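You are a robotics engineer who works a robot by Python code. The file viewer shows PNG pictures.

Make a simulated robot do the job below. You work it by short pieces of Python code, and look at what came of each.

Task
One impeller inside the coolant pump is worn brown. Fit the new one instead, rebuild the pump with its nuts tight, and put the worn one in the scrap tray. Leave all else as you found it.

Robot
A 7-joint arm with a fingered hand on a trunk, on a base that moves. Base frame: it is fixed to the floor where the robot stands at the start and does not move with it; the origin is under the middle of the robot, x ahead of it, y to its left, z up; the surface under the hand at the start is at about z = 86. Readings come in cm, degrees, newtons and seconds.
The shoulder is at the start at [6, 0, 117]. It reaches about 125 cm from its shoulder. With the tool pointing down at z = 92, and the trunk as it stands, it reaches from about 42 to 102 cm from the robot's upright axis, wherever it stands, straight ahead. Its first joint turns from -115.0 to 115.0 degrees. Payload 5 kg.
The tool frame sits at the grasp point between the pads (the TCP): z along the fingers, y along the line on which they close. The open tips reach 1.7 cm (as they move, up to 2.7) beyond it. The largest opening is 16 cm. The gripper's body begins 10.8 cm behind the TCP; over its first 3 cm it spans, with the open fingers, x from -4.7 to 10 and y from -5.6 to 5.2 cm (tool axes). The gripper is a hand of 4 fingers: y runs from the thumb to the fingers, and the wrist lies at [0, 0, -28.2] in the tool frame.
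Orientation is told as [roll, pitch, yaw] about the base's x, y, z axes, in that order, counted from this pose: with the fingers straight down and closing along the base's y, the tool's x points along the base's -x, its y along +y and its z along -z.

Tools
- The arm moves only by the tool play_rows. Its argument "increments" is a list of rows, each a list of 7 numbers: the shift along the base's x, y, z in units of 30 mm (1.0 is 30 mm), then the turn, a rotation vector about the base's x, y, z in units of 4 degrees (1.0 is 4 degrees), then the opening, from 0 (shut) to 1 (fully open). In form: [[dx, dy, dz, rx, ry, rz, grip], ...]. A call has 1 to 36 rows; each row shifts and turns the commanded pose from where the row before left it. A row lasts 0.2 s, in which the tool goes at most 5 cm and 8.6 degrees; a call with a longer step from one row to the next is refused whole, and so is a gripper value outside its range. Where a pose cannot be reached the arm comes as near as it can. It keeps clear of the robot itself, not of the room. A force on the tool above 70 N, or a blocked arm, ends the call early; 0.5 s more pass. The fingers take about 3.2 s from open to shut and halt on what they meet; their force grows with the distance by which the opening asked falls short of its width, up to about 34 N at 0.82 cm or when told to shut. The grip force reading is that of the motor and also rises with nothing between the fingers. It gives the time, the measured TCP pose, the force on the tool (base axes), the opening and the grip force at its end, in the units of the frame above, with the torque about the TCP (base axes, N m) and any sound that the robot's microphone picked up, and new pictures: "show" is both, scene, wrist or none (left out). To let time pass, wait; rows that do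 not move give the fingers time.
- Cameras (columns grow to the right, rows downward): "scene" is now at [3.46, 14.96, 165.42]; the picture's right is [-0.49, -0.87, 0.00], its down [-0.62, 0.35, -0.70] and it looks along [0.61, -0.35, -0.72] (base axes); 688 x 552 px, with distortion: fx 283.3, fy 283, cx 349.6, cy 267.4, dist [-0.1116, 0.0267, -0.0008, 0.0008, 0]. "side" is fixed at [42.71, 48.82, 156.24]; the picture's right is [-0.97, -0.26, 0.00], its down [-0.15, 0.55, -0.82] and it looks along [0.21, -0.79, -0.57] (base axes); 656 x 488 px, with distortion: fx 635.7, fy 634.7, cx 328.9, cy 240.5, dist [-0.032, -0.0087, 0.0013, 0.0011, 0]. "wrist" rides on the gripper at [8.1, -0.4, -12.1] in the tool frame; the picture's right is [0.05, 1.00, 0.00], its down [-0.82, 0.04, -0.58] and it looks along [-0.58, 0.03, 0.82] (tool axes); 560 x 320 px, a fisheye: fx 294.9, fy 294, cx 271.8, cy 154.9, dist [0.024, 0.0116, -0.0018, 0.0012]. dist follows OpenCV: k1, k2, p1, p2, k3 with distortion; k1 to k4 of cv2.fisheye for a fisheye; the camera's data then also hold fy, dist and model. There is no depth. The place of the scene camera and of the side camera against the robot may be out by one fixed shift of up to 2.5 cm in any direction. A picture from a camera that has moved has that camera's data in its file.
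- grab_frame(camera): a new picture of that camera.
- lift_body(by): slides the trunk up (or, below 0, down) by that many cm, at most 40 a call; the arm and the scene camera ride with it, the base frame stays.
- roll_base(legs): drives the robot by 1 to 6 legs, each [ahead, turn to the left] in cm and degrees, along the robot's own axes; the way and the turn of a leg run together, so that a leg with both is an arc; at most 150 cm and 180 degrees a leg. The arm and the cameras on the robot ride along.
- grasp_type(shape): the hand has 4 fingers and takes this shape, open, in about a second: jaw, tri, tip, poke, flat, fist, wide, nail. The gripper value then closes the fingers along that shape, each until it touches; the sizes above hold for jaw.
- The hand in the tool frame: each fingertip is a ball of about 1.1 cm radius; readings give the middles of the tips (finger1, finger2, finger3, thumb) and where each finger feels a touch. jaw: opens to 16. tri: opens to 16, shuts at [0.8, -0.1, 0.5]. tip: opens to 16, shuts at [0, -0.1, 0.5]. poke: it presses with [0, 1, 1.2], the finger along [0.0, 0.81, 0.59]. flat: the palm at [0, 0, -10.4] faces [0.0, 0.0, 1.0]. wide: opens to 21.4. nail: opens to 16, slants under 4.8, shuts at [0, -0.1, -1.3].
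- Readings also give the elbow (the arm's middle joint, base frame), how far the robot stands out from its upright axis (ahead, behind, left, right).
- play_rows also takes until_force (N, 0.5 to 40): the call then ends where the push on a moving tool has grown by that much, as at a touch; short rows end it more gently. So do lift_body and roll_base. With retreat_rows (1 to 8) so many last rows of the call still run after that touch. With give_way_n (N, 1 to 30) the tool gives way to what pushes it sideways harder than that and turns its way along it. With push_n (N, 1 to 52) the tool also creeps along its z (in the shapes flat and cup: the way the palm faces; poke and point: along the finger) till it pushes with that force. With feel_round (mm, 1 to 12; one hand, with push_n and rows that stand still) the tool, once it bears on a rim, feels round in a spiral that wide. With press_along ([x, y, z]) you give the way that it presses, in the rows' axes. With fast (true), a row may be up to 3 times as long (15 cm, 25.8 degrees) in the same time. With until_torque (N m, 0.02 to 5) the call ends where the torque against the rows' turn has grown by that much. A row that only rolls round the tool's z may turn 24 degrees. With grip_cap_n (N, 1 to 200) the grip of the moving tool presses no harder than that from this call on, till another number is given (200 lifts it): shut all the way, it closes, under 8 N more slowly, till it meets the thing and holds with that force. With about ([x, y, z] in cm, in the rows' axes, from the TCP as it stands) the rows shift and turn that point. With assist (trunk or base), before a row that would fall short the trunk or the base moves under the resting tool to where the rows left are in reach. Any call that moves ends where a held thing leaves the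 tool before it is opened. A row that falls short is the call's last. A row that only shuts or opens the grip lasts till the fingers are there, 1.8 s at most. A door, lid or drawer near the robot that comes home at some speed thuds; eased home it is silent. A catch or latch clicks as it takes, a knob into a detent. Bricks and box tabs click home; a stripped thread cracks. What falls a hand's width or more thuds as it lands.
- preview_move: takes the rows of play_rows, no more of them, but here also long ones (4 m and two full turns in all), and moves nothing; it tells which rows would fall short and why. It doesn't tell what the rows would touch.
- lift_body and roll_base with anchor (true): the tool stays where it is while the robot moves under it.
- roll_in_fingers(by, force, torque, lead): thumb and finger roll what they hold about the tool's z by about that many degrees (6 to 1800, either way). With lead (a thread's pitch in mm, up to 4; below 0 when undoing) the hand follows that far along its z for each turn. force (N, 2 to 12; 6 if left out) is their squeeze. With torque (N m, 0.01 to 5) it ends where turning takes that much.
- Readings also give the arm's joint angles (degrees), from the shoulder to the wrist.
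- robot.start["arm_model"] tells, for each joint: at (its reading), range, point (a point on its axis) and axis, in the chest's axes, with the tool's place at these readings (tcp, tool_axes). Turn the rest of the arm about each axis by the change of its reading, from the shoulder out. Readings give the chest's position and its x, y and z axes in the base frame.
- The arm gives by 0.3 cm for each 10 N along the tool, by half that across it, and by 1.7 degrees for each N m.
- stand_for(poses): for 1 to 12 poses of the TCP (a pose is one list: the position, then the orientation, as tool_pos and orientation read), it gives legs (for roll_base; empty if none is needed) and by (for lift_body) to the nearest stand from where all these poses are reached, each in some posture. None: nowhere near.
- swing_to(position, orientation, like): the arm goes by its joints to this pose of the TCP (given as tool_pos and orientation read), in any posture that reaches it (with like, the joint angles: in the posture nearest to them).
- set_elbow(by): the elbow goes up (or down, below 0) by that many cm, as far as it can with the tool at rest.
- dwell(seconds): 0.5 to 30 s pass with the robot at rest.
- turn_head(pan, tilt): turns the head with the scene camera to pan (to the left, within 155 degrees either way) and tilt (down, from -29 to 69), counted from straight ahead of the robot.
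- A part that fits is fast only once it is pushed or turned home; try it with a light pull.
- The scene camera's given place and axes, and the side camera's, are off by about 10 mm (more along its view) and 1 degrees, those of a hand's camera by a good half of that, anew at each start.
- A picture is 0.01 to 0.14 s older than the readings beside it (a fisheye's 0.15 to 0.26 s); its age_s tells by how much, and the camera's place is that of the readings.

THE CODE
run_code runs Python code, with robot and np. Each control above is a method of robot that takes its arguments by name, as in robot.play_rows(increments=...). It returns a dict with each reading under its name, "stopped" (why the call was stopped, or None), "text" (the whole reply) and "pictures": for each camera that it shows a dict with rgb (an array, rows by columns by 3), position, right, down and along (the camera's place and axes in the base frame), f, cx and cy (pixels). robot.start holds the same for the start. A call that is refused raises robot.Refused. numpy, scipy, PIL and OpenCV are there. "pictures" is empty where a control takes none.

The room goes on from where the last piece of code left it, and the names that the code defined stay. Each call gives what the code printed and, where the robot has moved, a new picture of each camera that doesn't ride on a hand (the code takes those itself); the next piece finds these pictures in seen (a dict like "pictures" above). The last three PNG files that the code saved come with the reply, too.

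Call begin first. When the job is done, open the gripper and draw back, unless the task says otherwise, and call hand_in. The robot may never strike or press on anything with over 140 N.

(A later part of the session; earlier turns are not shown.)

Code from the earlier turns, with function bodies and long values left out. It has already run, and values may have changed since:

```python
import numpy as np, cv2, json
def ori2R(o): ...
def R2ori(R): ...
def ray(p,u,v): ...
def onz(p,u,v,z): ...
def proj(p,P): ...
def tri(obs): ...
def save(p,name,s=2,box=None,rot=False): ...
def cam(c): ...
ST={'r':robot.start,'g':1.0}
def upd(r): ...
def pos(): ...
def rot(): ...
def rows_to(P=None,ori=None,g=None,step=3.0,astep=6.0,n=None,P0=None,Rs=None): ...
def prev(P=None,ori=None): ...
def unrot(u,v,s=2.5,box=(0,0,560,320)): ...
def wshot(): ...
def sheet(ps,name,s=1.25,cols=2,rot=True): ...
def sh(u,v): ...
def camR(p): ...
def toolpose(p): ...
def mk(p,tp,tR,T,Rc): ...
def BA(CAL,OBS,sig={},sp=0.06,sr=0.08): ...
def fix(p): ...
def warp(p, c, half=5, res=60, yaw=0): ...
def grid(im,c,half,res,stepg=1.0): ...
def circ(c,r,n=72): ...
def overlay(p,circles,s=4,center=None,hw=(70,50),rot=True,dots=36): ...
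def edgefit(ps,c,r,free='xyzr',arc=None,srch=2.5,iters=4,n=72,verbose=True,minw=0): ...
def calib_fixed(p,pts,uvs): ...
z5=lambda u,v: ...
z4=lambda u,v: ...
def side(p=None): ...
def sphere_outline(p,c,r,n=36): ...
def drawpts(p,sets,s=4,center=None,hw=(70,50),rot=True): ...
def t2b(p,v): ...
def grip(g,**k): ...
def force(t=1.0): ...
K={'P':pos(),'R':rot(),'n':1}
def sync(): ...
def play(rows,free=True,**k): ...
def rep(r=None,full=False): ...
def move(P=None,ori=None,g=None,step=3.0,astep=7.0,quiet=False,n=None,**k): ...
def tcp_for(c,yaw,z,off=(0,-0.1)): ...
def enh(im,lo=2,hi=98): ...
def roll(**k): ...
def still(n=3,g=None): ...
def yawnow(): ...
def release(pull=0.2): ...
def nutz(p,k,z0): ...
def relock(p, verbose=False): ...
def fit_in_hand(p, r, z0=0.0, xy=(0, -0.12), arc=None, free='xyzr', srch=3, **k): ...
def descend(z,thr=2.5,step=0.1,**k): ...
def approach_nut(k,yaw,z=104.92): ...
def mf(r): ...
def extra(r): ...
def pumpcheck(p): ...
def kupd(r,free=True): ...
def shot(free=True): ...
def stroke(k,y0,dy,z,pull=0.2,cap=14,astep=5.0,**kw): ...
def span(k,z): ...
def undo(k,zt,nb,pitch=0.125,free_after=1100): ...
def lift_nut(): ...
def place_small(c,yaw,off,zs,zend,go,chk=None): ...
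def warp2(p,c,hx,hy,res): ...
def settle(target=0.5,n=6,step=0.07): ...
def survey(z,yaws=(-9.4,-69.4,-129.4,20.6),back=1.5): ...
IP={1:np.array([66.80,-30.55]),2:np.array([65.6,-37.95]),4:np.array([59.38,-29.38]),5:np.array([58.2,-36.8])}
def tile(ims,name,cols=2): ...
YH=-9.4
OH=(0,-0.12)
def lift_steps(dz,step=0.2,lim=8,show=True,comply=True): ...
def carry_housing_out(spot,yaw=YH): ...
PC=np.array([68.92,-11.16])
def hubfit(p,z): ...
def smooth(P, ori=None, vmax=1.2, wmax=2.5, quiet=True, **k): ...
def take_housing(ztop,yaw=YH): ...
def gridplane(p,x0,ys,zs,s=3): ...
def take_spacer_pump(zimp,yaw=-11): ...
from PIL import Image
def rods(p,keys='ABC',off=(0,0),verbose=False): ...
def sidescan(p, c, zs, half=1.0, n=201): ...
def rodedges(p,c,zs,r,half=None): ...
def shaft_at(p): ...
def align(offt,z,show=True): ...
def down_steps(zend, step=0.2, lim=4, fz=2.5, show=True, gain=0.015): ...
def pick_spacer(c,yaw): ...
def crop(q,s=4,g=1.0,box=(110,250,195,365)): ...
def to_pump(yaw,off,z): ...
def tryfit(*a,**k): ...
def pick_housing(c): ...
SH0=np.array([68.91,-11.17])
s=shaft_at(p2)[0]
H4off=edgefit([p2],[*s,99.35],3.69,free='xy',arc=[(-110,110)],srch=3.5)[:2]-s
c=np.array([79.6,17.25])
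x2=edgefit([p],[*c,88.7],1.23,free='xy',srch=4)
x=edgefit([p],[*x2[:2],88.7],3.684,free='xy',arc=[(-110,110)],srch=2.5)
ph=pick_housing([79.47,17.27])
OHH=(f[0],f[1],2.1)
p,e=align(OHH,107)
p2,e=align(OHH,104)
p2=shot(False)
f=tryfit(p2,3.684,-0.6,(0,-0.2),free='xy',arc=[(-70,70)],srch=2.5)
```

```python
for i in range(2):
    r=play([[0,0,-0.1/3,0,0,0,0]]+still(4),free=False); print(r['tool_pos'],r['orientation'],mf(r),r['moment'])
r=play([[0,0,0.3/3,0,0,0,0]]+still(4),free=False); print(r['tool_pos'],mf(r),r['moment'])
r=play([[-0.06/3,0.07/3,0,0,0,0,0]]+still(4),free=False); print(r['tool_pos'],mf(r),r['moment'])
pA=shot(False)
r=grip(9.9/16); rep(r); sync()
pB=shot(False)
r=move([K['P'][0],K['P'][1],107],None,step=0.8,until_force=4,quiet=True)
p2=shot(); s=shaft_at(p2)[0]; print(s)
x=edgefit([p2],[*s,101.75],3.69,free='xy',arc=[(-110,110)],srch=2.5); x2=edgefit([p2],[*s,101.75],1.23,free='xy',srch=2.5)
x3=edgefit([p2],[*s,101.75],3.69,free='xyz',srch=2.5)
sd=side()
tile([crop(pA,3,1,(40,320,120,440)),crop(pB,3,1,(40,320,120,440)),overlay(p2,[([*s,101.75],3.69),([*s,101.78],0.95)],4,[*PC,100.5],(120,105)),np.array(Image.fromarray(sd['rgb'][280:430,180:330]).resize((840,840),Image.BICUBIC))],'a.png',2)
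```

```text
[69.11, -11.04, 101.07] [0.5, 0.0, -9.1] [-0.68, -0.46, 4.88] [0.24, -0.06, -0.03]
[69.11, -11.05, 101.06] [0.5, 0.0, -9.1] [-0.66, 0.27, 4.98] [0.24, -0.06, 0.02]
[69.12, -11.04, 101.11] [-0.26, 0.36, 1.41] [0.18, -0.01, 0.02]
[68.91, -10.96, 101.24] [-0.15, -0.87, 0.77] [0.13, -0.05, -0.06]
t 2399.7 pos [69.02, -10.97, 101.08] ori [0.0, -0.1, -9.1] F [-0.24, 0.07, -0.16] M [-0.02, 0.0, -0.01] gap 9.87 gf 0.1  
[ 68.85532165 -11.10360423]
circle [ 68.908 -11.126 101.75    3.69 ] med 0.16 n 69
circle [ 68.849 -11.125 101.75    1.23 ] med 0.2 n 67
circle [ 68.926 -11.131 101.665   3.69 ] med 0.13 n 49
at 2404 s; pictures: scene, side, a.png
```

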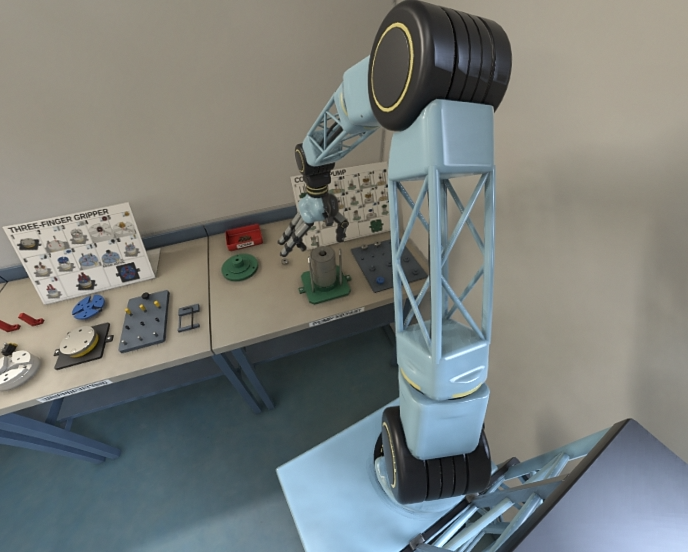

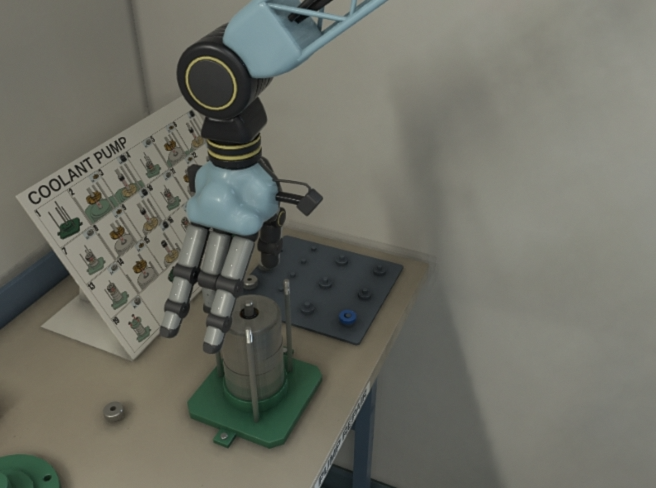

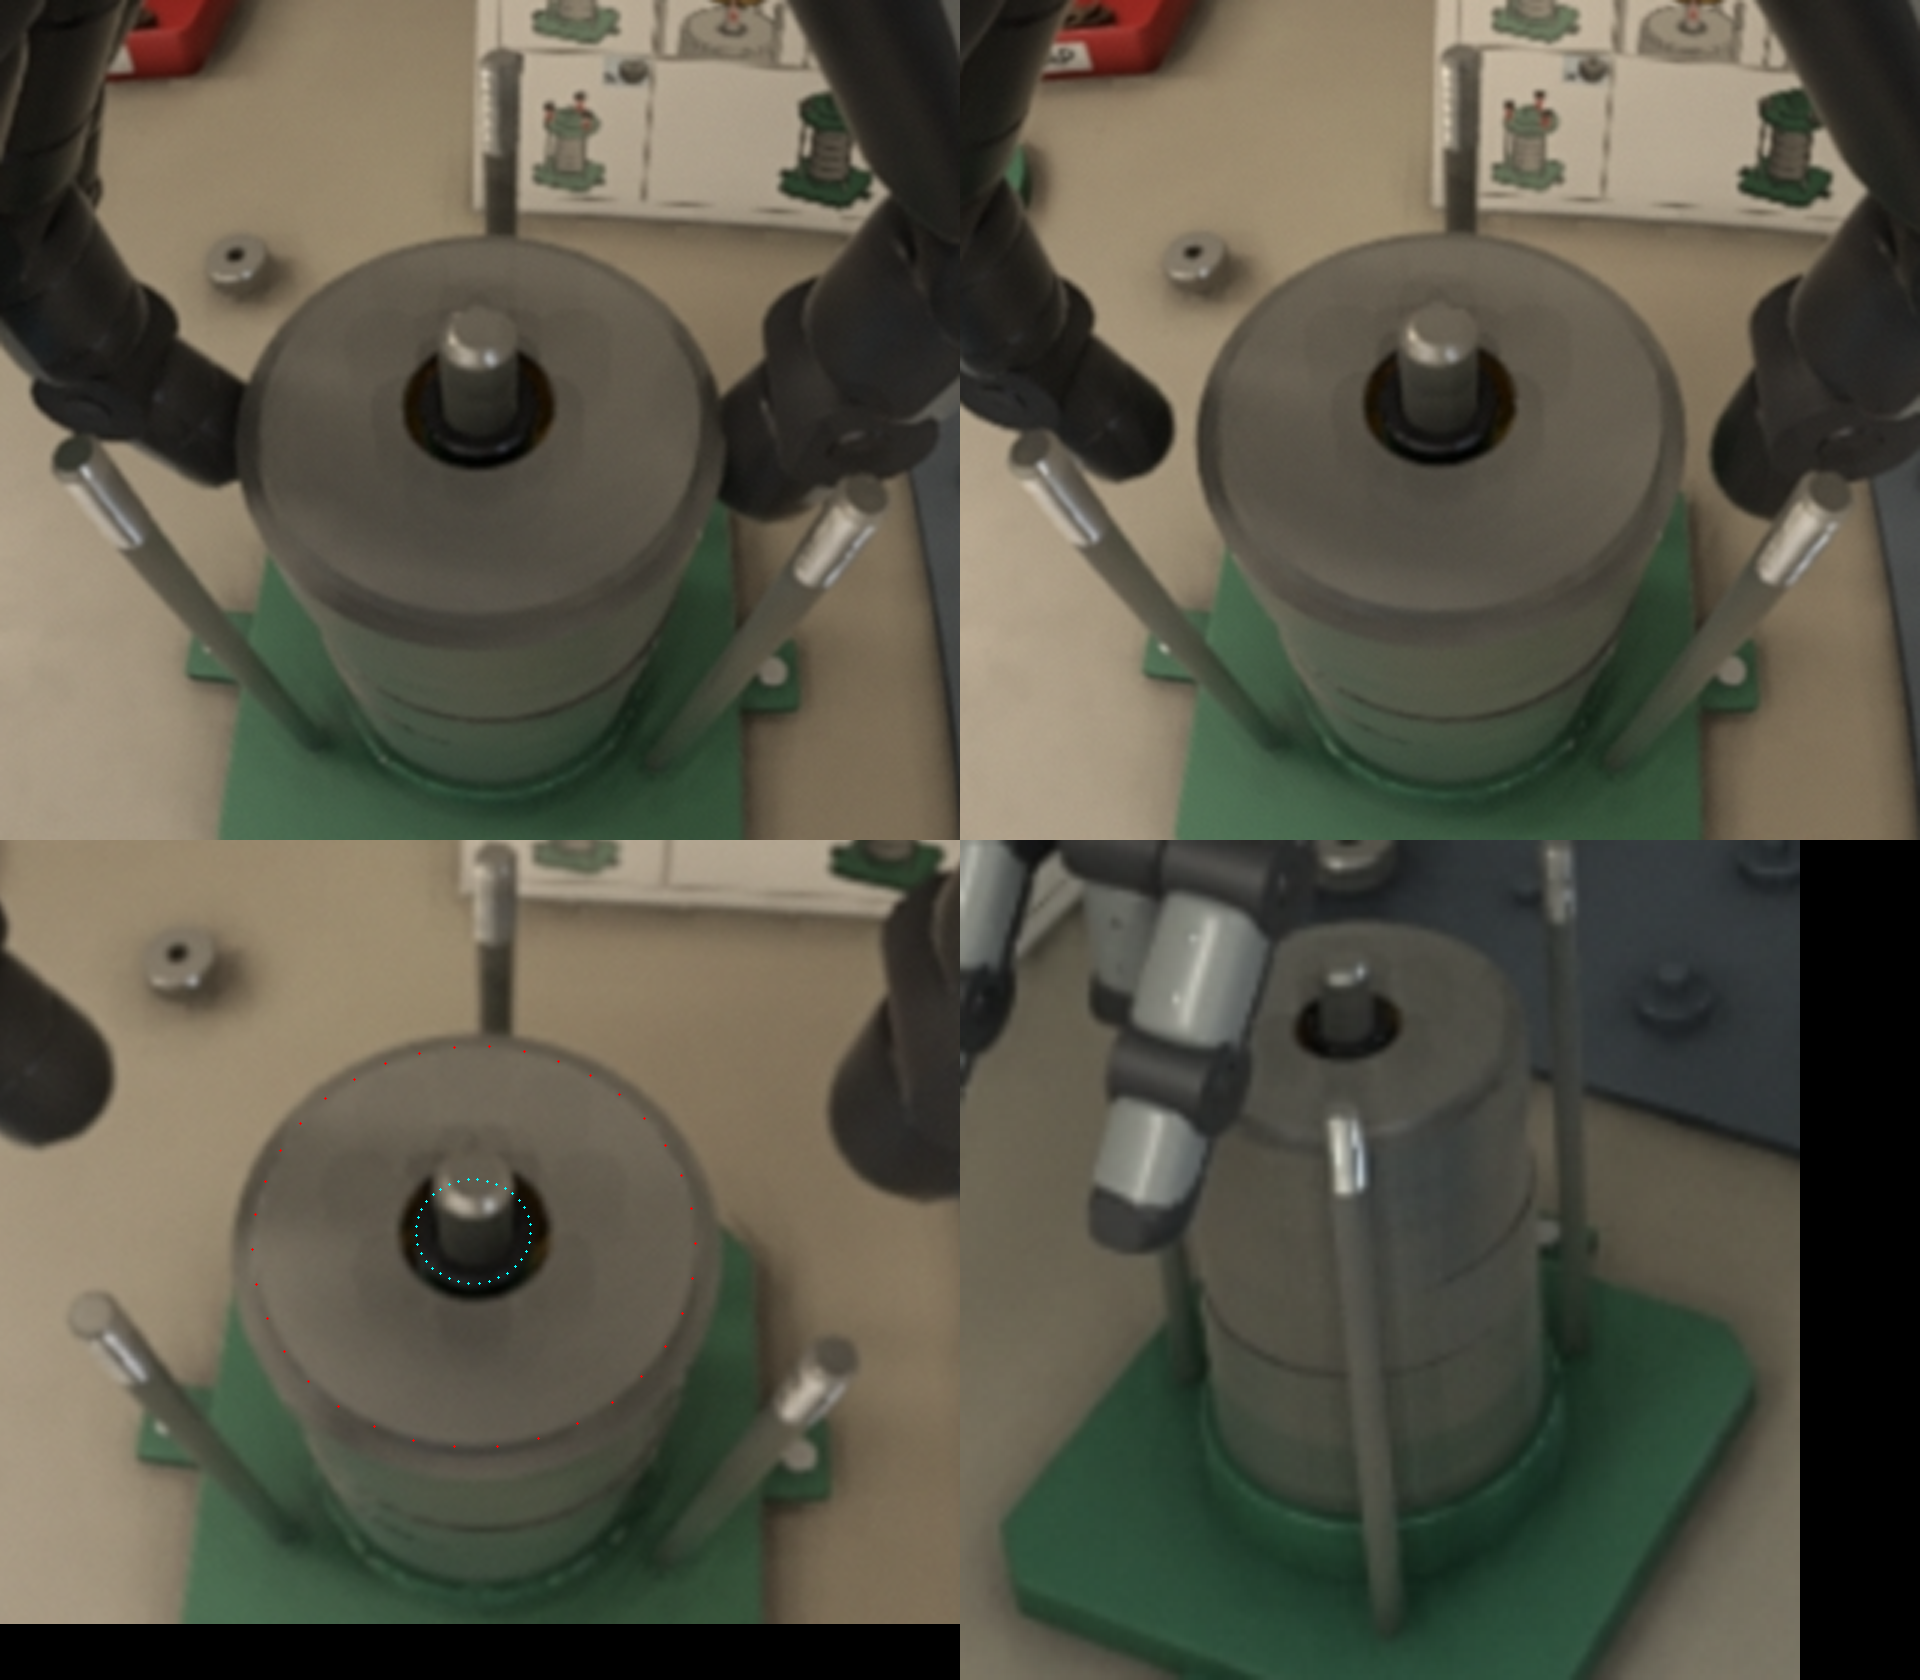

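```python
import linecache
names=sorted([k for k in linecache.cache if k.startswith('code')],key=lambda s:int(s[4:]) if s[4:].isdigit() else 0)
txt={k:''.join(linecache.cache[k][2]) for k in names if len(linecache.cache[k])>2}
hit=[k for k in txt if ('IP[4]' in txt[k] or 'pc1' in txt[k] or 'pc3' in txt[k] or 'COVP' in txt[k])]
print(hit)
lo=int(hit[0][4:]); hi=int(hit[-2][4:])
out=''
for k in names:
    if lo<=int(k[4:])<=min(hi,lo+12): out+='#### '+k+'\n'+txt[k]+'\n'
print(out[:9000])
```

```text
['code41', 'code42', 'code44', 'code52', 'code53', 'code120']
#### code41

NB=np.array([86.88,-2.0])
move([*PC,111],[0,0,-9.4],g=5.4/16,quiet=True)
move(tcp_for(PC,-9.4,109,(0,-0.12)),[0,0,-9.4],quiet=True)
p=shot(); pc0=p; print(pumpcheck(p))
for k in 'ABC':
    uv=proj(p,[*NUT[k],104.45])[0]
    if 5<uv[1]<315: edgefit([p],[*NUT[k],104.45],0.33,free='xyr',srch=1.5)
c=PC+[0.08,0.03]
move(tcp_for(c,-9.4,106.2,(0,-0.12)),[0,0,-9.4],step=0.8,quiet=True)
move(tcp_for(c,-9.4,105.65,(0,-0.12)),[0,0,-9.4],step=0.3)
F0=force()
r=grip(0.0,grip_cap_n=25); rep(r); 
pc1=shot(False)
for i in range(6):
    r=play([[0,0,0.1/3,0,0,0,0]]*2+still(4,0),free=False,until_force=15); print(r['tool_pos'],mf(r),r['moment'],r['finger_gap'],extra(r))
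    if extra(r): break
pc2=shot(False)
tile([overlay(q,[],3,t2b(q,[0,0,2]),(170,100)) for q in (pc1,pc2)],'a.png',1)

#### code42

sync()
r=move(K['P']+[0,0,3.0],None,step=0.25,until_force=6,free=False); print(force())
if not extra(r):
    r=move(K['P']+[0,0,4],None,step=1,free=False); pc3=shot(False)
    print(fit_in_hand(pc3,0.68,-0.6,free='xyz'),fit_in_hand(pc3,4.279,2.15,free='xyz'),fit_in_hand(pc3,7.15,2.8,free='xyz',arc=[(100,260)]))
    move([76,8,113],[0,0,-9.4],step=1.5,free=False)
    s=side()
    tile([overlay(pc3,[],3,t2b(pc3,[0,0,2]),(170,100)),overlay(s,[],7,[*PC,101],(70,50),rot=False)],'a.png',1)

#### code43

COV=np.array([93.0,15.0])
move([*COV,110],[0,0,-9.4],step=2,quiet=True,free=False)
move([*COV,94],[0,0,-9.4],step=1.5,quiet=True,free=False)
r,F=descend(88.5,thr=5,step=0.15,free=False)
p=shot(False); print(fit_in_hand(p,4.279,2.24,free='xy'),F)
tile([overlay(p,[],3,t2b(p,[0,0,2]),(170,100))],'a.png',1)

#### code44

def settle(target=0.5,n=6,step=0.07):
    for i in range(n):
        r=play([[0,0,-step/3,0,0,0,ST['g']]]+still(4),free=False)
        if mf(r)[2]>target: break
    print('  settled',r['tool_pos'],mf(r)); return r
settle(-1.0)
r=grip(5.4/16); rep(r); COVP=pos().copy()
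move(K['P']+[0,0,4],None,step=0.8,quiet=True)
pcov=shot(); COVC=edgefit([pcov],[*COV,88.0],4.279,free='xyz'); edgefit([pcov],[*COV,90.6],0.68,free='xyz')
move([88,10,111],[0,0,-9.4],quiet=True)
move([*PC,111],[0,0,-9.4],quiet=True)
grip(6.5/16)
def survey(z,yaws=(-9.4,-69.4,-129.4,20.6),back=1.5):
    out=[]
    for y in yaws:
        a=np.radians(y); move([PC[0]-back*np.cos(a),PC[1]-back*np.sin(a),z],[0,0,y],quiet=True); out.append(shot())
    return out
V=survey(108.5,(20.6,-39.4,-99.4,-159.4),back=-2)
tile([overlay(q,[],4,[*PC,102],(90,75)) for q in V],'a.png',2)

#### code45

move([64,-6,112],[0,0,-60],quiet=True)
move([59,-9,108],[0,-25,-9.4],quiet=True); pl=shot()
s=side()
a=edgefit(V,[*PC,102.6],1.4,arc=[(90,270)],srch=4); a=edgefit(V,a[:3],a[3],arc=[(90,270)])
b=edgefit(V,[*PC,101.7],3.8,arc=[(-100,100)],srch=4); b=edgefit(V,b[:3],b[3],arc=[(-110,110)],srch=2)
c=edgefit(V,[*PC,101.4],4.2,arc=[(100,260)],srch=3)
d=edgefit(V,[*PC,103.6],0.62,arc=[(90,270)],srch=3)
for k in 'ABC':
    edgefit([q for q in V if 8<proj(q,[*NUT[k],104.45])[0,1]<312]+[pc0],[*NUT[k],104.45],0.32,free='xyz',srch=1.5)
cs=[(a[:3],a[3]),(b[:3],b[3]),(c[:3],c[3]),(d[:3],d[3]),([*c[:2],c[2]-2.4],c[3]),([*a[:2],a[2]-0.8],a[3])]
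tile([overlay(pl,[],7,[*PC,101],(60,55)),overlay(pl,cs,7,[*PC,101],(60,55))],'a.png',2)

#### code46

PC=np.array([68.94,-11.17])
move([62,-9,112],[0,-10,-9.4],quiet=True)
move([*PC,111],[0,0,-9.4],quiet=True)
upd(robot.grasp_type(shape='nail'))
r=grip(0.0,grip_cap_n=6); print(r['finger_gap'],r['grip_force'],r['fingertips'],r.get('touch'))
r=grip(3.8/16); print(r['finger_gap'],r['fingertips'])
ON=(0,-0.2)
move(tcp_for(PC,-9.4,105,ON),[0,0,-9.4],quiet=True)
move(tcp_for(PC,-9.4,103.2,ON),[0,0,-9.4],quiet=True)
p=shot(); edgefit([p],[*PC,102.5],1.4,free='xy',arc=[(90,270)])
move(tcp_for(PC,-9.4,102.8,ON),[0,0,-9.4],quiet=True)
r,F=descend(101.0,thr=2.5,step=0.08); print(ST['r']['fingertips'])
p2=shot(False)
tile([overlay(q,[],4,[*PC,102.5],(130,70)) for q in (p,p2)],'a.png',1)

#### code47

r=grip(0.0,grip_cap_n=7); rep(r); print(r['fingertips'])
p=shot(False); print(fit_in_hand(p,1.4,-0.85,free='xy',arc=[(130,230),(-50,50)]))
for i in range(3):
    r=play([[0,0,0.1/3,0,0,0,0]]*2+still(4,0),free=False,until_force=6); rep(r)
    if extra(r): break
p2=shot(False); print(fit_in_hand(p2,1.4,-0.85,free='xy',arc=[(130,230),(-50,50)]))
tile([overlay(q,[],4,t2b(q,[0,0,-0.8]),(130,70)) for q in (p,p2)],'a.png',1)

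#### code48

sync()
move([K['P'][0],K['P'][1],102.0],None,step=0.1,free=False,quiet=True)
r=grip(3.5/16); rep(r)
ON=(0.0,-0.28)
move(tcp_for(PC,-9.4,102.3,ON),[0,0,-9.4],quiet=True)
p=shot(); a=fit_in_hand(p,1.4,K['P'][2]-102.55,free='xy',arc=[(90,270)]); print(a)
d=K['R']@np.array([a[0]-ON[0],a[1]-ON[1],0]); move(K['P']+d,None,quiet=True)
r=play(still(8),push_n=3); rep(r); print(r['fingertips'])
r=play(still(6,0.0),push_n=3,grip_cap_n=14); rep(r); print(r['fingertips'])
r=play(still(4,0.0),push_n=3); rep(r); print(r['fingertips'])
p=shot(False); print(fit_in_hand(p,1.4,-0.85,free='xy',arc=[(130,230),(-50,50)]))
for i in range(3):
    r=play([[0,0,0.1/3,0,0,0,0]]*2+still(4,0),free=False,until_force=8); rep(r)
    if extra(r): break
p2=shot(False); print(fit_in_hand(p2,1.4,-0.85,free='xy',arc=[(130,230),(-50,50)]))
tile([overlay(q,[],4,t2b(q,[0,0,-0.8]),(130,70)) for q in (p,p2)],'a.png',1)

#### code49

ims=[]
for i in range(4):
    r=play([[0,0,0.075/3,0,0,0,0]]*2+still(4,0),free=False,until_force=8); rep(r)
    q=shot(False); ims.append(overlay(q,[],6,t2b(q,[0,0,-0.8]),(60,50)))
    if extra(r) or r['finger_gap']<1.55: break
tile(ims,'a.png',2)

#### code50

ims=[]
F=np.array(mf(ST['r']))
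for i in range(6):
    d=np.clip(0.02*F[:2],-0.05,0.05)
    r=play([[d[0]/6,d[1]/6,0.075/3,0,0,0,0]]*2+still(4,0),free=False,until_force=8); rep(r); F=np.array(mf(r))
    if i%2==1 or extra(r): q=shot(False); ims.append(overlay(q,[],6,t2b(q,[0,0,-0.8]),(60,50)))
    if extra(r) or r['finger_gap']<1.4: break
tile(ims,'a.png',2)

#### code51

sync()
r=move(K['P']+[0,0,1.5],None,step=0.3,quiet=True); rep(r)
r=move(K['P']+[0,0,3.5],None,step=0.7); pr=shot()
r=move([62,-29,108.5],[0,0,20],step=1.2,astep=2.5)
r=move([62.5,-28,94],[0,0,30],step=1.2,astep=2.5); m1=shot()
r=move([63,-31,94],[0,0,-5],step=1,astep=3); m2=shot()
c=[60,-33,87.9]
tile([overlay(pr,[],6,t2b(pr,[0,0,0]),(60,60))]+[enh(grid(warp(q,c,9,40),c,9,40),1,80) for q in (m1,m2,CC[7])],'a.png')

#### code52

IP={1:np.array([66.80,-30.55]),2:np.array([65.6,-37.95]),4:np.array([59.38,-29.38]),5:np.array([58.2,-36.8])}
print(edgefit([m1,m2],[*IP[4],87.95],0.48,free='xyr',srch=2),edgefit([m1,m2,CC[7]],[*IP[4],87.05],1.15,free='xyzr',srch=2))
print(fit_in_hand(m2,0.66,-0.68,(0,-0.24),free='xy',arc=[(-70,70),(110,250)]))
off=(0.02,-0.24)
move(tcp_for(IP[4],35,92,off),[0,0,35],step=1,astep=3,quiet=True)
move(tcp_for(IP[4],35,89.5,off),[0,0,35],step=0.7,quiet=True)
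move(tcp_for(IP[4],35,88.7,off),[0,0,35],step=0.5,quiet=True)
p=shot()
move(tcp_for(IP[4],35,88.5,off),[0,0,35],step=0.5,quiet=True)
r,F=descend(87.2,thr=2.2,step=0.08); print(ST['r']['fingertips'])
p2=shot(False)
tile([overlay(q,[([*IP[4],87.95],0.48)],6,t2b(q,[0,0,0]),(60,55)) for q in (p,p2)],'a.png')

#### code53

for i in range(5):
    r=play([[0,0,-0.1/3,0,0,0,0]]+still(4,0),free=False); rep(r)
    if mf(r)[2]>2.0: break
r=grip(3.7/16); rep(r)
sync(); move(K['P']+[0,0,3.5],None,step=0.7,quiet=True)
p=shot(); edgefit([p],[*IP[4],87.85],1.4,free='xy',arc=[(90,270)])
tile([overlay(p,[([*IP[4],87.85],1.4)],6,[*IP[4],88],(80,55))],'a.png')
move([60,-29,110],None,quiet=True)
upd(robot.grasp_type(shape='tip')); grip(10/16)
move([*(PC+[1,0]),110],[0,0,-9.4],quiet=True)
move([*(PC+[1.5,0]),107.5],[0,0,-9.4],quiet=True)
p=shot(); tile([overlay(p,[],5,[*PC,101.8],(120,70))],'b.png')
at 2404 s; pictures: none, as the robot has not moved
```

```python
move([K['P'][0],K['P'][1],110],None,quiet=True); grip(3.8/16)
smooth(tcp_for(IP[4],35,110,OH),[0,0,35],vmax=2.0,wmax=4)
smooth(tcp_for(IP[4],35,92.5,OH),[0,0,35],vmax=1.5)
pa=shot()
move(tcp_for(IP[4],35,90,OH),[0,0,35],step=0.8,quiet=True)
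pb=shot()
for p in (pa,pb):
    a=edgefit([p],[*IP[4],88.1],1.4,free='xy',arc=[(80,280)],srch=4)
    b=edgefit([p],[*a[:2],88.1],0.64,free='xy',srch=2)
    c=edgefit([p],[*a[:2],87.3],1.4,free='xy',arc=[(-60,60)],srch=2.5)
print(edgefit([pa,pb],[*a[:2],88.1],1.4,free='xyzr',arc=[(80,280)],srch=3))
tile([overlay(p,[([*a[:2],88.1],1.4),([*a[:2],88.1],0.64),([*a[:2],87.3],1.4)],6,[*IP[4],87.5],(80,60)) for p in (pa,pb)],'a.png',2)
```

```text
circle [ 59.419 -29.357  88.1     1.4  ] med 0.1 n 72
circle [ 59.411 -29.329  88.1     0.64 ] med 0.2 n 72
circle [ 59.631 -29.092  87.3     1.4  ] med 0.25 n 72
circle [ 59.535 -29.409  88.1     1.4  ] med 0.34 n 72
circle [ 59.524 -29.388  88.1     0.64 ] med 0.2 n 72
circle [ 59.634 -29.335  87.3     1.4  ] med 0.07 n 12
circle [ 59.234 -29.63   88.906   1.257] med 0.29 n 144
[ 59.23422867 -29.63043962  88.9056482    1.25711226]
at 2419 s; pictures: scene, side, a.png
```

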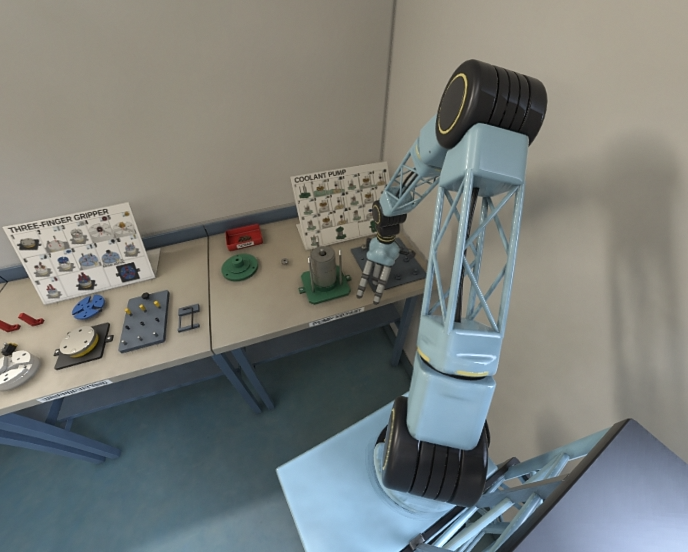

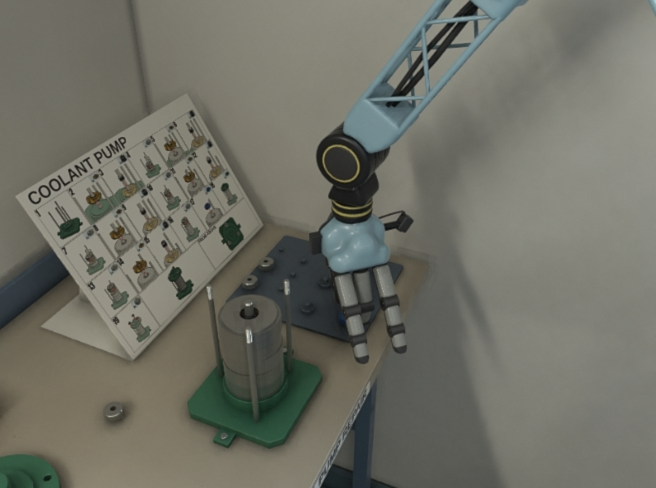

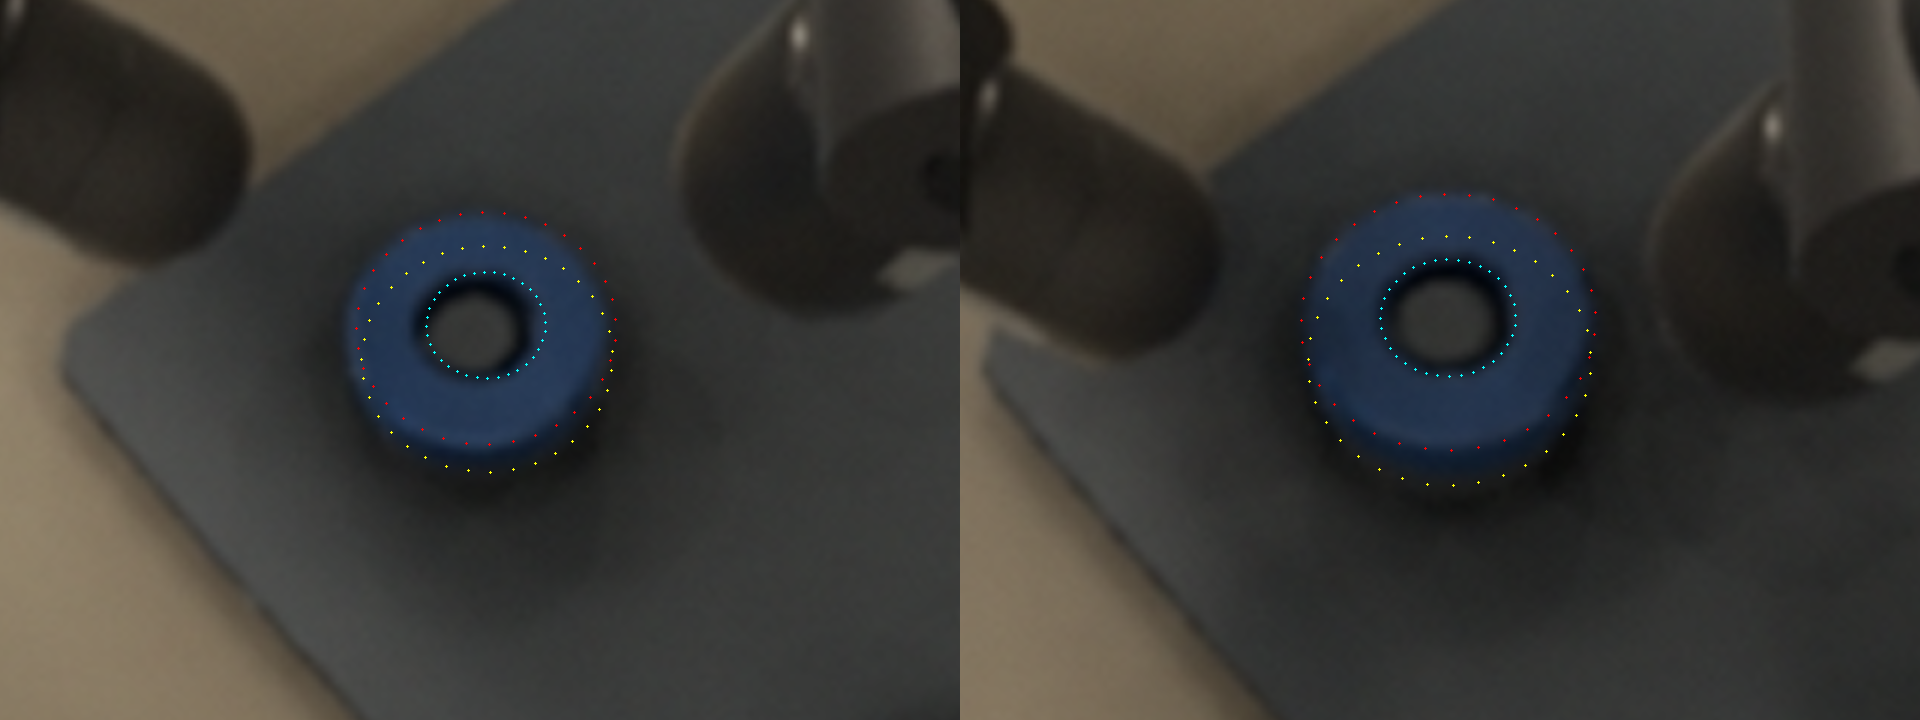

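```python
d=a[:2]-np.ravel(t2b(pb,np.array([0,-0.1,1.9])))[:2]; print(d)
move(K['P']+[d[0],d[1],-1.05],None,step=0.4,quiet=True,until_force=4)
r,F=descend(88.2,thr=2.0,step=0.06)
p0=shot(False); print(tryfit(p0,1.4,0.42,(0,-0.1),free='xy',arc=[(110,250)]))
play([[0,0,0.03/3,0,0,0,ST['g']]],free=False)
r=grip(0.0,grip_cap_n=11); rep(r); print(r['fingertips'])
p1=shot(False)
ok=lift_steps(1.2,step=0.3,lim=5)
if ok: move(K['P']+[0,0,4],None,step=0.8,quiet=True)
p2=shot(False); rep()
for q in (p1,p2): print(tryfit(q,1.4,0.42,(0,-0.1),free='xy',arc=[(130,230)]), tryfit(q,0.64,0.42,(0,-0.1),free='xy',srch=2),tryfit(q,1.4,1.22,(0,-0.1),free='xy',arc=[(-60,60)]))
tile([crop(q,3.7,0.7) for q in (p0,p1,p2)],'a.png',3)
```

```text
[ 0.09658398 -0.02397466]
t 2422.8 pos [59.39, -29.27, 88.46] ori [-0.1, 0.0, 34.9] F [-0.6, 0.0, 0.3] M [-0.01, 0.01, 0.01] gap 3.8 gf 0.0 ('touch', [None, [-0.08, 2.78, 1.87], None, None]) stopped in row 9: the force on the tool changed by as much as was asked; the commanded pose now lies on the row's line, as far along as the tool got
  at [59.39, -29.27, 88.45] F [-0.18 -0.19  0.29] touch [None, [-0.03, 2.81, 1.84], None, None]
[-0.08 -0.11  0.42  1.4 ]
t 2426.9 pos [59.39, -29.27, 88.44] ori [-0.2, 0.0, 34.9] F [0.0, 0.12, 0.07] M [0.03, 0.0, 0.0] gap 2.36 gf 11.4 ('touch', [None, [-0.01, 1.38, 0.61], None, [-0.1, -1.39, 0.35]]) 
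[[3.01, 9.68, 0.34], [-0.01, 2.01, 0.63], [-3.0, 9.66, 0.25], [-0.03, -2.41, 0.39]]
   [59.3, -29.36, 88.87] [-0.02 -0.32 -0.4 ] 2.36 [[0.01, 1.34, 0.57], [-0.07, -1.42, 0.42]] 
   [59.45, -29.35, 89.1] [ 0.01 -0.14 -0.11] 2.36 [[-0.04, 1.34, 0.64], [-0.04, -1.37, 0.41]] 
   [59.43, -29.34, 89.37] [ 0.01 -0.08 -0.05] 2.36 [[-0.02, 1.34, 0.6], [-0.1, -1.45, 0.43]] 
   [59.33, -29.39, 89.75] [-0.02 -0.15  0.06] 2.36 [[-0.04, 1.28, 0.63], [-0.04, -1.46, 0.4]] 
t 2435.1 pos [59.49, -29.35, 93.58] ori [-0.2, 0.0, 34.9] F [-0.34, 0.11, -0.04] M [-0.04, -0.03, 0.04] gap 2.36 gf 11.1 ('touch', [None, [-0.04, 1.25, 0.6], None, [-0.1, -1.43, 0.45]]) 
[-0.13 -0.15  0.42  1.4 ] [-0.12 -0.09  0.42  0.64] [ 0.02 -0.07  1.22  1.4 ]
[-0.1  -0.16  0.42  1.4 ] [-0.15 -0.08  0.42  0.64] [-0.21 -0.12  1.22  1.4 ]
at 2435 s; pictures: scene, side, a.png
```

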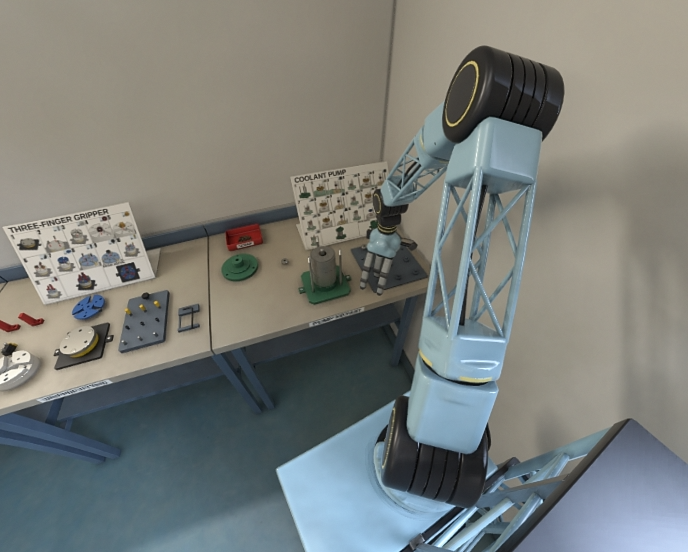

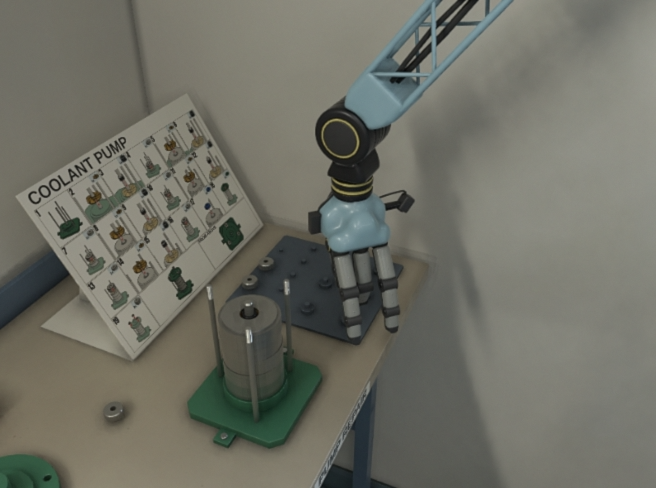

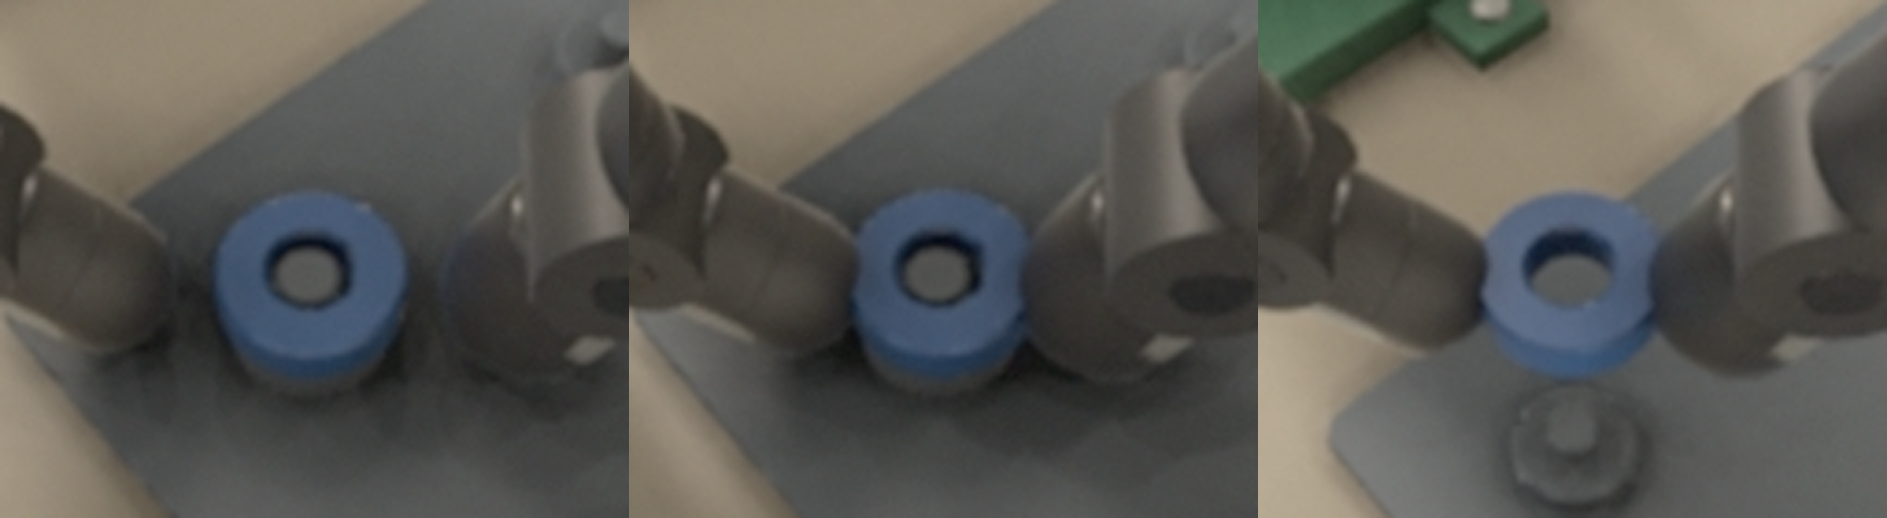

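```python
q=to_pump(-11,(-0.1,-0.1),107.5)
print(tryfit(q,1.4,0.38,(-0.1,-0.1),free='xy',arc=[(130,230)]), tryfit(q,0.64,0.38,(-0.1,-0.1),free='xy',srch=2,arc=[(-70,70)]),tryfit(q,0.64,1.18,(-0.1,-0.1),free='xy',srch=2,arc=[(130,230)]),tryfit(q,1.4,1.18,(-0.1,-0.1),free='xy',arc=[(-60,60)]))
s,d=shaft_at(q); print(s,d); rep()
tb=lambda q,v: np.ravel(t2b(q,np.array(v,float)))
tile([overlay(q,[([*s,103.44],0.578),(tb(q,[-0.1,-0.1,0.38]),1.4),(tb(q,[-0.1,-0.1,1.18]),1.4),(tb(q,[-0.1,-0.1,0.38]),0.64),(tb(q,[-0.1,-0.1,1.18]),0.64)],8,[*PC,105],(70,60))],'a.png',2)
```

```text
[-0.05 -0.14  0.38  1.4 ] [-0.11 -0.12  0.38  0.64] [-0.2  -0.13  1.18  0.64] [-0.19 -0.1   1.18  1.4 ]
[ 68.97765711 -11.14291666] [[0.03377718 0.05039066]
 [0.10153704 0.00377602]]
t 2444.5 pos [68.77, -11.05, 107.57] ori [0.2, 0.0, -11.0] F [0.13, -0.24, -0.18] M [-0.01, 0.01, -0.01] gap 2.34 gf 11.0 ('touch', [None, [0.02, 1.25, 0.59], None, [-0.1, -1.37, 0.34]])
at 2444 s; pictures: scene, side, a.png
```

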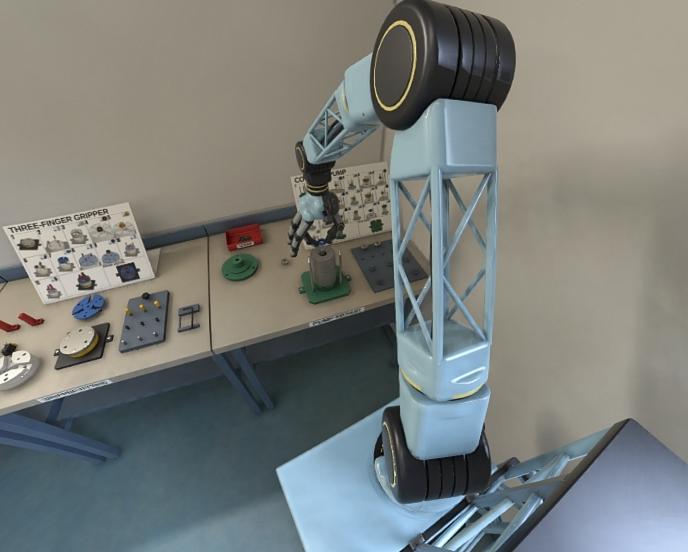

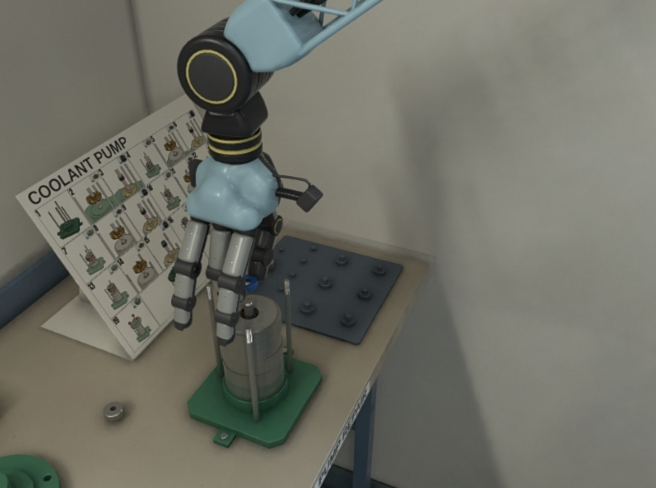

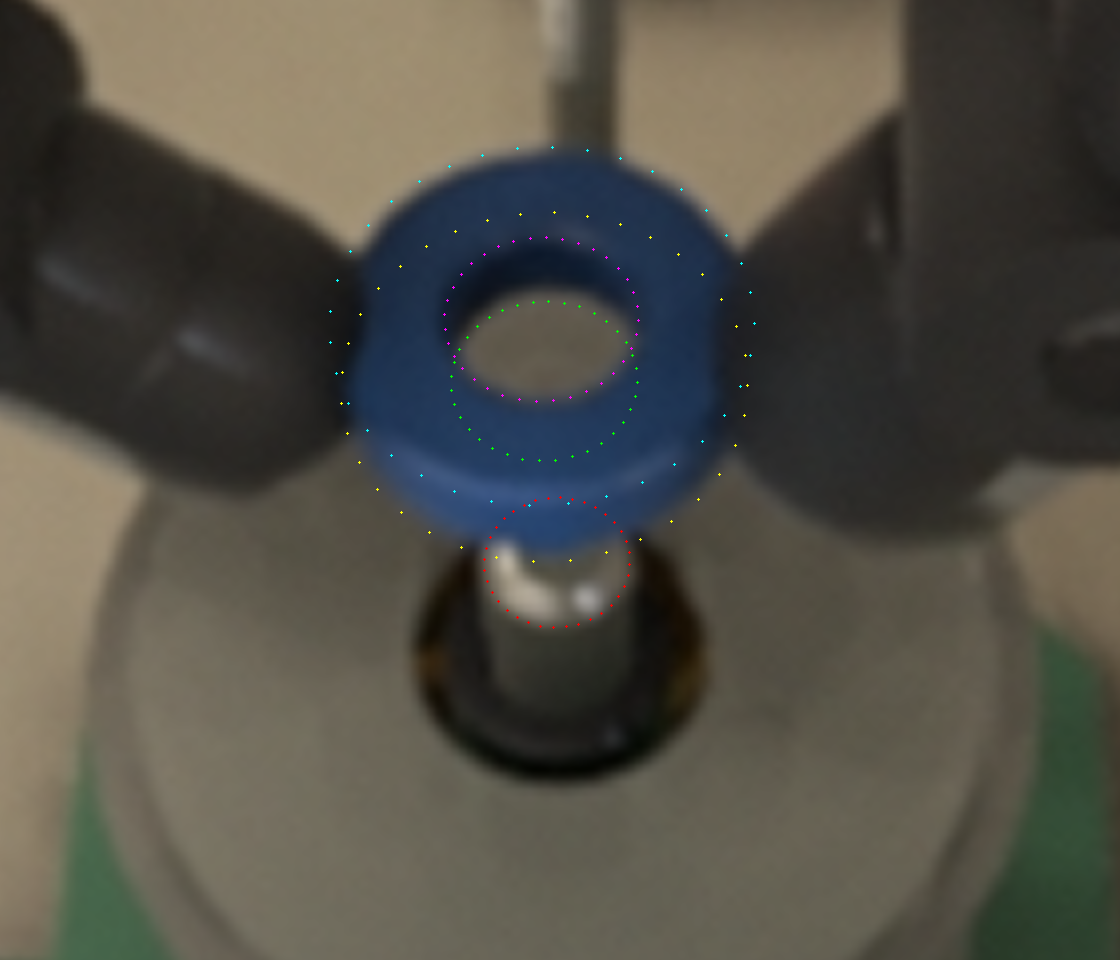

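```python
OR=(-0.10,-0.12,1.1)
move(tcp_for(PC,-11,105.5,OR[:2]),[0,0,-11],step=0.6,quiet=True)
p,e=align(OR,0)
play([[0.8*e[0]/3,0.8*e[1]/3,-0.3/3,0,0,0,0]]+still(2),free=False)
p,e=align(OR,0)
play([[0.6*e[0]/3,0.6*e[1]/3,-0.2/3,0,0,0,0]]+still(2),free=False)
ok=down_steps(103.3,step=0.13,fz=3.0,lim=5)
p2=shot(False); rep()
tile([crop(p,5,0.7),crop(p2,5,0.7)],'a.png',2)
```

```text
shaft [ 68.81 -11.17] part [ 68.81 -11.26 104.38] err [0.   0.09] d [[-0.12, -0.06], [-0.07, 0.06]] K [ 68.81 -11.06 105.54]
shaft [ 68.97 -11.19] part [ 68.93 -11.14 104.12] err [ 0.04 -0.05] d [[0.02, -0.05], [0.09, 0.01]] K [ 68.82 -10.99 105.24]
   [68.83, -11.0, 104.89] [ 0.24  0.08 -0.39] 2.34 [[-0.03, 1.21, 0.55], [-0.1, -1.37, 0.36]] 
   [68.85, -10.98, 104.74] [-0.01  0.17  0.13] 2.34 [[-0.03, 1.18, 0.58], [-0.1, -1.37, 0.42]] 
   [68.9, -11.02, 104.74] [ 0.24 -0.03 -0.11] 2.34 [[0.02, 1.34, 0.58], [-0.05, -1.39, 0.42]] 
   [68.82, -11.26, 104.54] [ 0.08  0.27 -0.37] 2.34 [[-0.01, 1.29, 0.61], [-0.07, -1.41, 0.43]] 
   [68.78, -11.04, 104.36] [-0.05  0.07 -0.01] 2.34 [[0.06, 1.16, 0.61], [-0.15, -1.37, 0.35]] 
   [68.84, -11.11, 104.19] [-0.01  0.04  0.07] 2.34 [[-0.03, 1.33, 0.58], [-0.15, -1.41, 0.4]] 
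   [69.01, -11.0, 104.05] [ 0.14  0.15 -0.16] 2.34 [[-0.03, 1.26, 0.6], [-0.13, -1.39, 0.48]] 
   [68.82, -11.02, 104.03] [ 0.26  0.   -0.21] 2.34 [[0.0, 1.28, 0.55], [-0.1, -1.41, 0.47]] 
   [68.89, -11.07, 103.71] [-0.32  0.13 -0.2 ] 2.34 [[-0.04, 1.34, 0.57], [-0.06, -1.38, 0.41]] 
   [68.85, -10.89, 103.66] [-0.02 -0.29  0.12] 2.34 [[0.08, 1.37, 0.57], [-0.11, -1.44, 0.39]] 
   [68.85, -10.89, 103.65] [ 0.2 -0.9  1. ] 2.34 [[-0.06, 1.24, 0.57], [-0.11, -1.5, 0.48]] stopped in row 3: the force on
t 2463.4 pos [68.85, -10.89, 103.65] ori [0.1, 0.0, -11.0] F [-0.2, 0.03, 0.87] M [-0.04, 0.03, 0.02] gap 2.34 gf 10.7 ('touch', [None, [-0.04, 1.35, 0.58], None, [-0.14, -1.49, 0.56]])
at 2463 s; pictures: scene, side, a.png
```

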